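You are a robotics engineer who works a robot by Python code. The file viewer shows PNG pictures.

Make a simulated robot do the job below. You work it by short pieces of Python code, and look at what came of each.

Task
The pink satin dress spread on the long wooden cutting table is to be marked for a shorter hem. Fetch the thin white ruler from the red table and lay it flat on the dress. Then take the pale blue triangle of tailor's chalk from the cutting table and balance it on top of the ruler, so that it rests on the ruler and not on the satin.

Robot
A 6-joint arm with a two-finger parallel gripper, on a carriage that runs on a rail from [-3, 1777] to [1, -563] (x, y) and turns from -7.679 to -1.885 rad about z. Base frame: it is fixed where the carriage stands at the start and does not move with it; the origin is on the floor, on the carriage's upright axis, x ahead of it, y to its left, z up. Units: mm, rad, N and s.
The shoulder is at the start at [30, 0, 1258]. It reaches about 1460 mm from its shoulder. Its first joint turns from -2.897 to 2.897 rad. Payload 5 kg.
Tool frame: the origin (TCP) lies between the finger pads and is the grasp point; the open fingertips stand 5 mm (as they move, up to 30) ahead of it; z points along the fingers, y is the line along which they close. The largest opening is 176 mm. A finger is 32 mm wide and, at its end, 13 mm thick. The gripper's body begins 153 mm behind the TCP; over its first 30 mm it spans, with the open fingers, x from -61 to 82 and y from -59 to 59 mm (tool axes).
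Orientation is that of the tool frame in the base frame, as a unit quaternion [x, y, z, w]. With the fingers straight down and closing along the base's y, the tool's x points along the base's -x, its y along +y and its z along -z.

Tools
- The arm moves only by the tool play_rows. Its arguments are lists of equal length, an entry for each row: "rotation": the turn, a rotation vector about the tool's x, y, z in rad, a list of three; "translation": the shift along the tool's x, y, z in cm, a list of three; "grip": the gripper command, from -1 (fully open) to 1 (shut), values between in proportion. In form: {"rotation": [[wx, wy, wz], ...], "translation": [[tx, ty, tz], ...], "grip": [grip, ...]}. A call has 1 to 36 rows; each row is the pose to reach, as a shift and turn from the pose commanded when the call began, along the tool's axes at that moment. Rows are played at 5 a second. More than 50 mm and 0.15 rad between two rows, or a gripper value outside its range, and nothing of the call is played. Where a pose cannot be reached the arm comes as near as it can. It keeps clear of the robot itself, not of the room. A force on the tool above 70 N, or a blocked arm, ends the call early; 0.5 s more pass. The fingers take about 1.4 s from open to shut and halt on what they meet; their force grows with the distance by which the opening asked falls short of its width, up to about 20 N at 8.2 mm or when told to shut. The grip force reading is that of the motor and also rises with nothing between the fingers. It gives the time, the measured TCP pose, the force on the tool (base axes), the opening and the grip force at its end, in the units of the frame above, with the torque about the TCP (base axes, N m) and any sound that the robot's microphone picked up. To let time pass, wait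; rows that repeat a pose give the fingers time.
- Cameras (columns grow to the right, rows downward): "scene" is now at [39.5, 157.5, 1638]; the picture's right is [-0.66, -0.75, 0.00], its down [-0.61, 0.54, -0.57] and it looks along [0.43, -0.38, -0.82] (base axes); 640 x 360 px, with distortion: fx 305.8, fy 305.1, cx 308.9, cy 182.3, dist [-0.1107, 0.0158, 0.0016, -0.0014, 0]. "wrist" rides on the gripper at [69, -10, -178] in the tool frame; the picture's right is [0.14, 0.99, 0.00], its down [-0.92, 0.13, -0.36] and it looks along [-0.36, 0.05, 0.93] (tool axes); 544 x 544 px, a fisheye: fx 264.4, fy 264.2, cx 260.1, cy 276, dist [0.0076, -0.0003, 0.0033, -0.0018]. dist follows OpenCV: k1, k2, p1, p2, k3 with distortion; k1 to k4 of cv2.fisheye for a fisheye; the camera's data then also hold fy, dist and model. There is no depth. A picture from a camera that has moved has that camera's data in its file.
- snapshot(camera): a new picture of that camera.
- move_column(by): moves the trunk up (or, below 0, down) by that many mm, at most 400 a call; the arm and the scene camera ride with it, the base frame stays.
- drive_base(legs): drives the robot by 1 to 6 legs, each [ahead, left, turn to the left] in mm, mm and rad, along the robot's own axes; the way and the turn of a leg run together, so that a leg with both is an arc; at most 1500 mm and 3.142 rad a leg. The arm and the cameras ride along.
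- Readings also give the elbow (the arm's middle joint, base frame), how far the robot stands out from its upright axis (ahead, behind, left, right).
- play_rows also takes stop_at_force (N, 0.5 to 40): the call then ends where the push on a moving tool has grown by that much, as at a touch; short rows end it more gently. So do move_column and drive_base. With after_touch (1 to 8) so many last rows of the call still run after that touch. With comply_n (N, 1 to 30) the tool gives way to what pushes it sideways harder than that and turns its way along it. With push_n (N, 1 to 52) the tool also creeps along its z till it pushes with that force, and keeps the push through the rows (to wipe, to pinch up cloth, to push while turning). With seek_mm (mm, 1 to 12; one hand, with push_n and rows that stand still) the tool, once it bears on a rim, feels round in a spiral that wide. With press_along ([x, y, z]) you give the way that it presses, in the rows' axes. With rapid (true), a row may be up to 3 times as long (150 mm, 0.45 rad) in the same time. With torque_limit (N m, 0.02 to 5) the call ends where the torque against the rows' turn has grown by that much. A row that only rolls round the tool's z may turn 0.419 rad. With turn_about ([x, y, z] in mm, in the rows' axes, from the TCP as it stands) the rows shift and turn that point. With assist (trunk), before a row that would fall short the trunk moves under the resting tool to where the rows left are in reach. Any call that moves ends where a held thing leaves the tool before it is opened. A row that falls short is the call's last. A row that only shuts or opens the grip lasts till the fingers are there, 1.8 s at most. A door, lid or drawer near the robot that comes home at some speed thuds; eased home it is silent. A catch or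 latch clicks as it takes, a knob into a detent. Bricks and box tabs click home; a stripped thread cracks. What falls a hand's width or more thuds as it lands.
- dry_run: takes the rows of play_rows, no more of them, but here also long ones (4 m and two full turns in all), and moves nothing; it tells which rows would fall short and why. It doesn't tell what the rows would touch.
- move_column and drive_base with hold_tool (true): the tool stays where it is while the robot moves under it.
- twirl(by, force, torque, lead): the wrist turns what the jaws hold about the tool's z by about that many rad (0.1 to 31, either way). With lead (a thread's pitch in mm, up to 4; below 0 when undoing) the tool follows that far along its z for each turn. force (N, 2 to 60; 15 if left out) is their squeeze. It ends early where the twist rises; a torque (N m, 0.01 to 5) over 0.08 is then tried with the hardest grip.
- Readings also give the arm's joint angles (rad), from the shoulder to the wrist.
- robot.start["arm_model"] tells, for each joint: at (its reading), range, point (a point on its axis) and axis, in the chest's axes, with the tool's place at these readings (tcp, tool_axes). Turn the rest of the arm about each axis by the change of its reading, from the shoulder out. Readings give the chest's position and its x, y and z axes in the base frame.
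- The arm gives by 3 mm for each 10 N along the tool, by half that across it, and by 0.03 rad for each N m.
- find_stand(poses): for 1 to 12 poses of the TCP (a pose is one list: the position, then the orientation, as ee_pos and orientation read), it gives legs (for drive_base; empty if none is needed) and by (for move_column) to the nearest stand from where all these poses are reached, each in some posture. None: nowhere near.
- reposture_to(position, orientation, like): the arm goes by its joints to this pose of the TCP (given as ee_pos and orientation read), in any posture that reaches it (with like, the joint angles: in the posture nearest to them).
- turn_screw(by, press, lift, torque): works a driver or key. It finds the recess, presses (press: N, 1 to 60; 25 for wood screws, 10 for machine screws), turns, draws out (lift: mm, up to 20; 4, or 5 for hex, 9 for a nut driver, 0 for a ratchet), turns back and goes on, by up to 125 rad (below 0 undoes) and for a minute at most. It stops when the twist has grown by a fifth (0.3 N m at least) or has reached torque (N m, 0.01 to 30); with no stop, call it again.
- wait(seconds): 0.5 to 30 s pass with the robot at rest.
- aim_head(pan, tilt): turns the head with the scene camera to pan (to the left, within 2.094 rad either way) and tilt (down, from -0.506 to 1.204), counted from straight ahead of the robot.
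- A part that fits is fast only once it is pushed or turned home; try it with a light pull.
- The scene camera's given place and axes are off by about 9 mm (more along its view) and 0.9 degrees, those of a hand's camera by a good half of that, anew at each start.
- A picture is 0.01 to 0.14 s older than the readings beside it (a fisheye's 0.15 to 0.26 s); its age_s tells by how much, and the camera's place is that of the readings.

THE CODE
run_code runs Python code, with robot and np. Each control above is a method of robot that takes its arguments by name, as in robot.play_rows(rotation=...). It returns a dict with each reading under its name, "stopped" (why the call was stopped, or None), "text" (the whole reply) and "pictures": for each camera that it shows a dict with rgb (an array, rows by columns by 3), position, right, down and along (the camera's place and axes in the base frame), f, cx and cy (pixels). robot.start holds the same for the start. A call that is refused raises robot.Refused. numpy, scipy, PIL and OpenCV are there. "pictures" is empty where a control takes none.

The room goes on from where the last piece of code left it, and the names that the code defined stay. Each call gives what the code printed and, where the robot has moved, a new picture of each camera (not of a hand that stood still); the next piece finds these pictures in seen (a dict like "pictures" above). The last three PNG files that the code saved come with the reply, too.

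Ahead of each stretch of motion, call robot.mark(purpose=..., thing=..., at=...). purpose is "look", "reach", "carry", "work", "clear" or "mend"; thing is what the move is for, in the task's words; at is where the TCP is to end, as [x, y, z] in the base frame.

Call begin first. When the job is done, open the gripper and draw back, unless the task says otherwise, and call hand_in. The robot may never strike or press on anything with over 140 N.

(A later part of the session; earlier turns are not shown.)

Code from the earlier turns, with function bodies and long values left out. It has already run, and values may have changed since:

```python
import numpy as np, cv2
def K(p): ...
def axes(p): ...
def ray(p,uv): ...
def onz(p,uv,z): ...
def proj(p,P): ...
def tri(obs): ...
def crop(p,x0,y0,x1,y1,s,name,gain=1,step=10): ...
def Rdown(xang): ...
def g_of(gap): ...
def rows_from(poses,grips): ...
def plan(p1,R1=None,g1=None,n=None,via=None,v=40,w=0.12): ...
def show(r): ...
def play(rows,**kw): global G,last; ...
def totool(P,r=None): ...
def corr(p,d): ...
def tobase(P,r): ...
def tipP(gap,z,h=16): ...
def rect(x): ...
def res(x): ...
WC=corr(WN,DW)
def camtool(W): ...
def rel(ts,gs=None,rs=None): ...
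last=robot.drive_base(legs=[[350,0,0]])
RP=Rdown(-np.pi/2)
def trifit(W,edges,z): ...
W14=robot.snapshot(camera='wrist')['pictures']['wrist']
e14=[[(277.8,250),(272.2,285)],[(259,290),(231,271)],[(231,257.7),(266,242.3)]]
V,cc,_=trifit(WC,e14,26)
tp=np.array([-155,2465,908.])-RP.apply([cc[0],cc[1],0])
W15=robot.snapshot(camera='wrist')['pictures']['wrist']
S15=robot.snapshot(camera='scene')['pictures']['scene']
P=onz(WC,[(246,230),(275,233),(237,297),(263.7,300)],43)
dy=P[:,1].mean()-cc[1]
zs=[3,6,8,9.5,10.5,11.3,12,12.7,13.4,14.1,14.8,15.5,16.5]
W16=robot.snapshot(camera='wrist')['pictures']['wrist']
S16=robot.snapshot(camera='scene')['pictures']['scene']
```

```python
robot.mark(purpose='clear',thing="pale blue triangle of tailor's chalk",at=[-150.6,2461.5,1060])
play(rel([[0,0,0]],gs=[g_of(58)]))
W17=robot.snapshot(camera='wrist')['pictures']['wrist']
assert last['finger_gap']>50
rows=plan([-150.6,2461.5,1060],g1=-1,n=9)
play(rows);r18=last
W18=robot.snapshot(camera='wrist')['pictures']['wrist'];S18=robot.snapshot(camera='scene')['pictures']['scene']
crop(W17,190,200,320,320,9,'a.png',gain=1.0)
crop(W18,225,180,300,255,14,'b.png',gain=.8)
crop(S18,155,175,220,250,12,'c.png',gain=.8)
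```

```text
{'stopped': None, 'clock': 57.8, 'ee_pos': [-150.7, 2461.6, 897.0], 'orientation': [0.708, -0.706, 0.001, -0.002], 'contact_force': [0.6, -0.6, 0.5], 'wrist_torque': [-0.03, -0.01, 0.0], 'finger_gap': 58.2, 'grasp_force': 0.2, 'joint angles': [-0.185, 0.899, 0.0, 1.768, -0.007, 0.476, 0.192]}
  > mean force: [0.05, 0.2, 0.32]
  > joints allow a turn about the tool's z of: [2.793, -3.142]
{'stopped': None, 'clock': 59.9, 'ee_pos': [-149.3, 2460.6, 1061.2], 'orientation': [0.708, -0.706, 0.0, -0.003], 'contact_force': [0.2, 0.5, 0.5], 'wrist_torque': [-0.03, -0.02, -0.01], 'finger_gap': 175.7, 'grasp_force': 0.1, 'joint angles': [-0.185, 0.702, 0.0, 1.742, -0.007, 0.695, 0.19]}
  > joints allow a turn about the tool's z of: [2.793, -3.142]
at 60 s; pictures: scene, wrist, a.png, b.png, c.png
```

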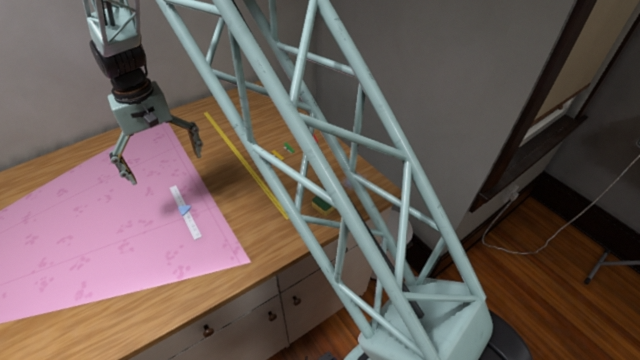

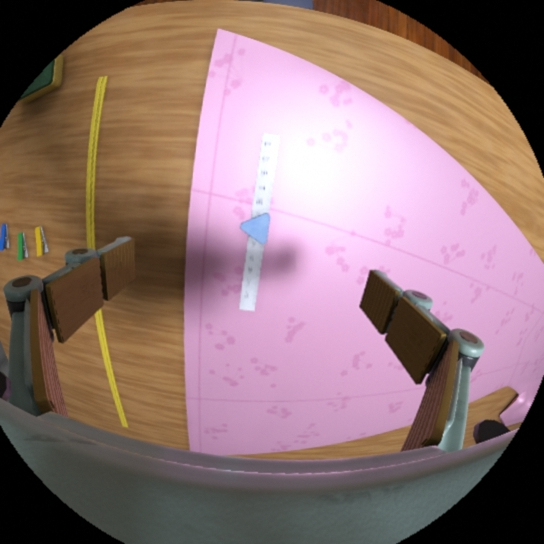

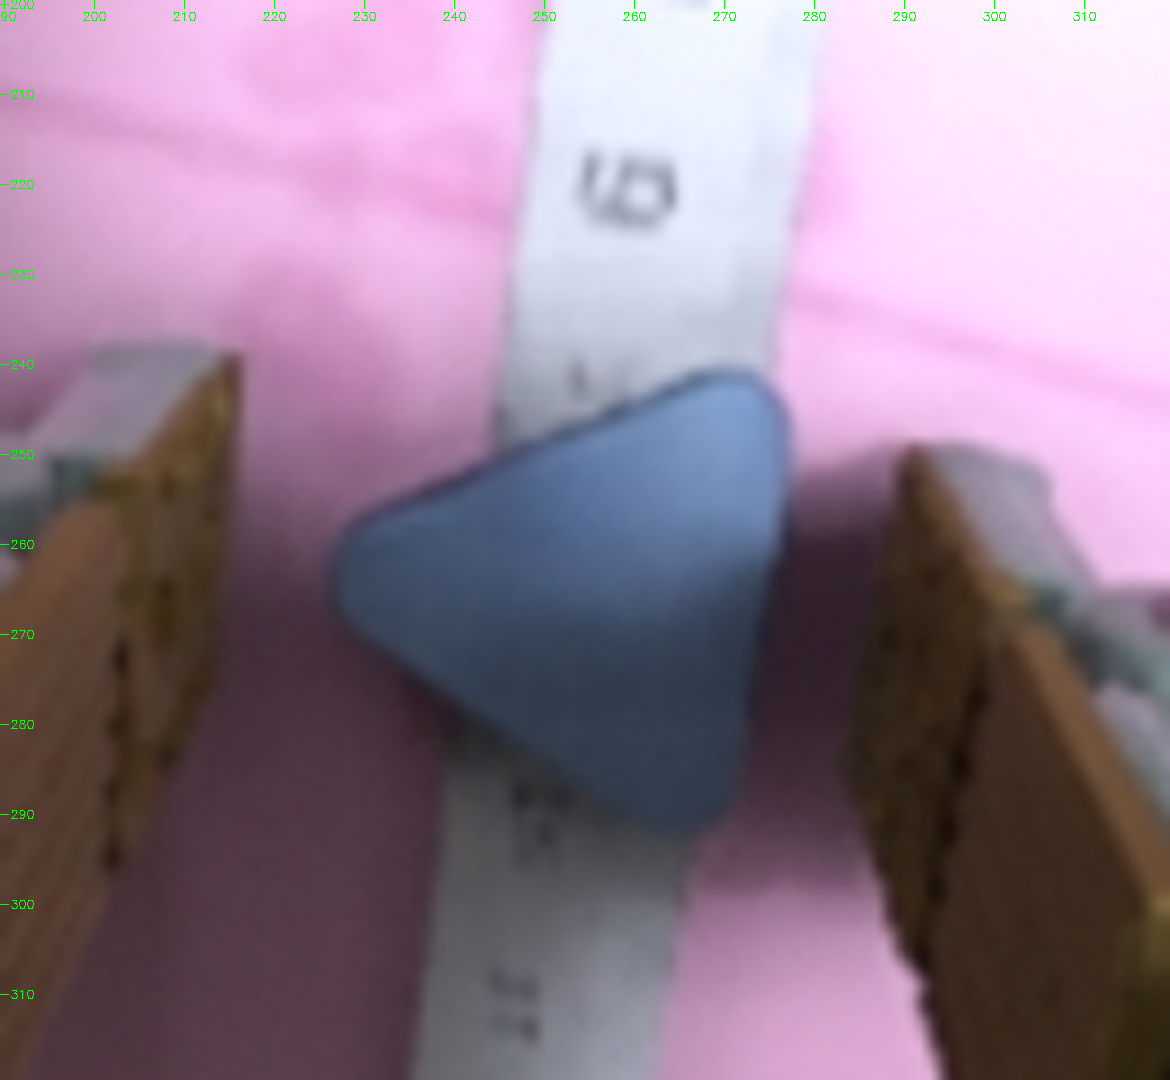

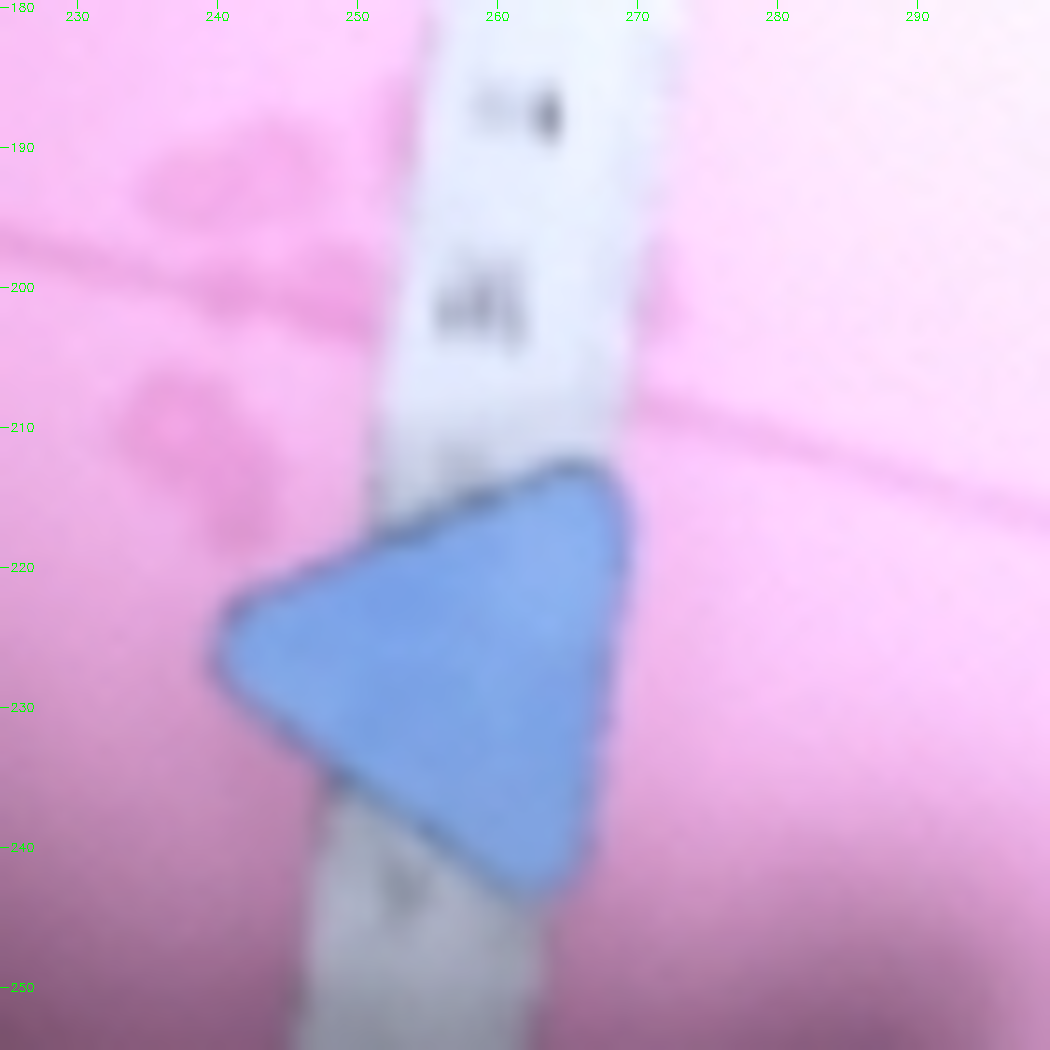

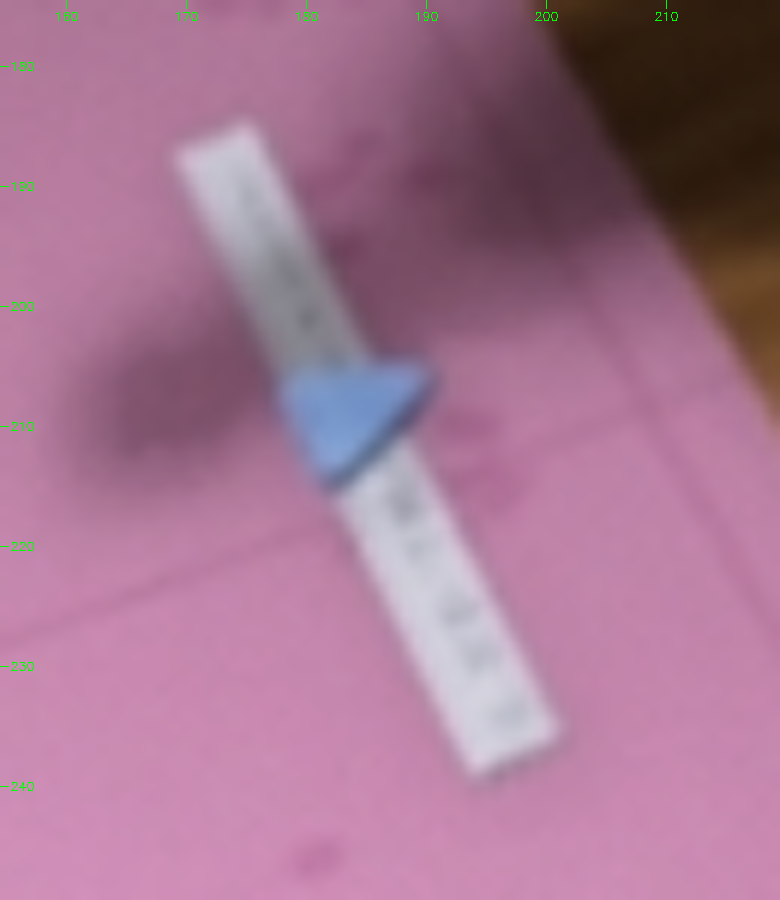

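Request:
hand_in()

```text
Handed in.
```

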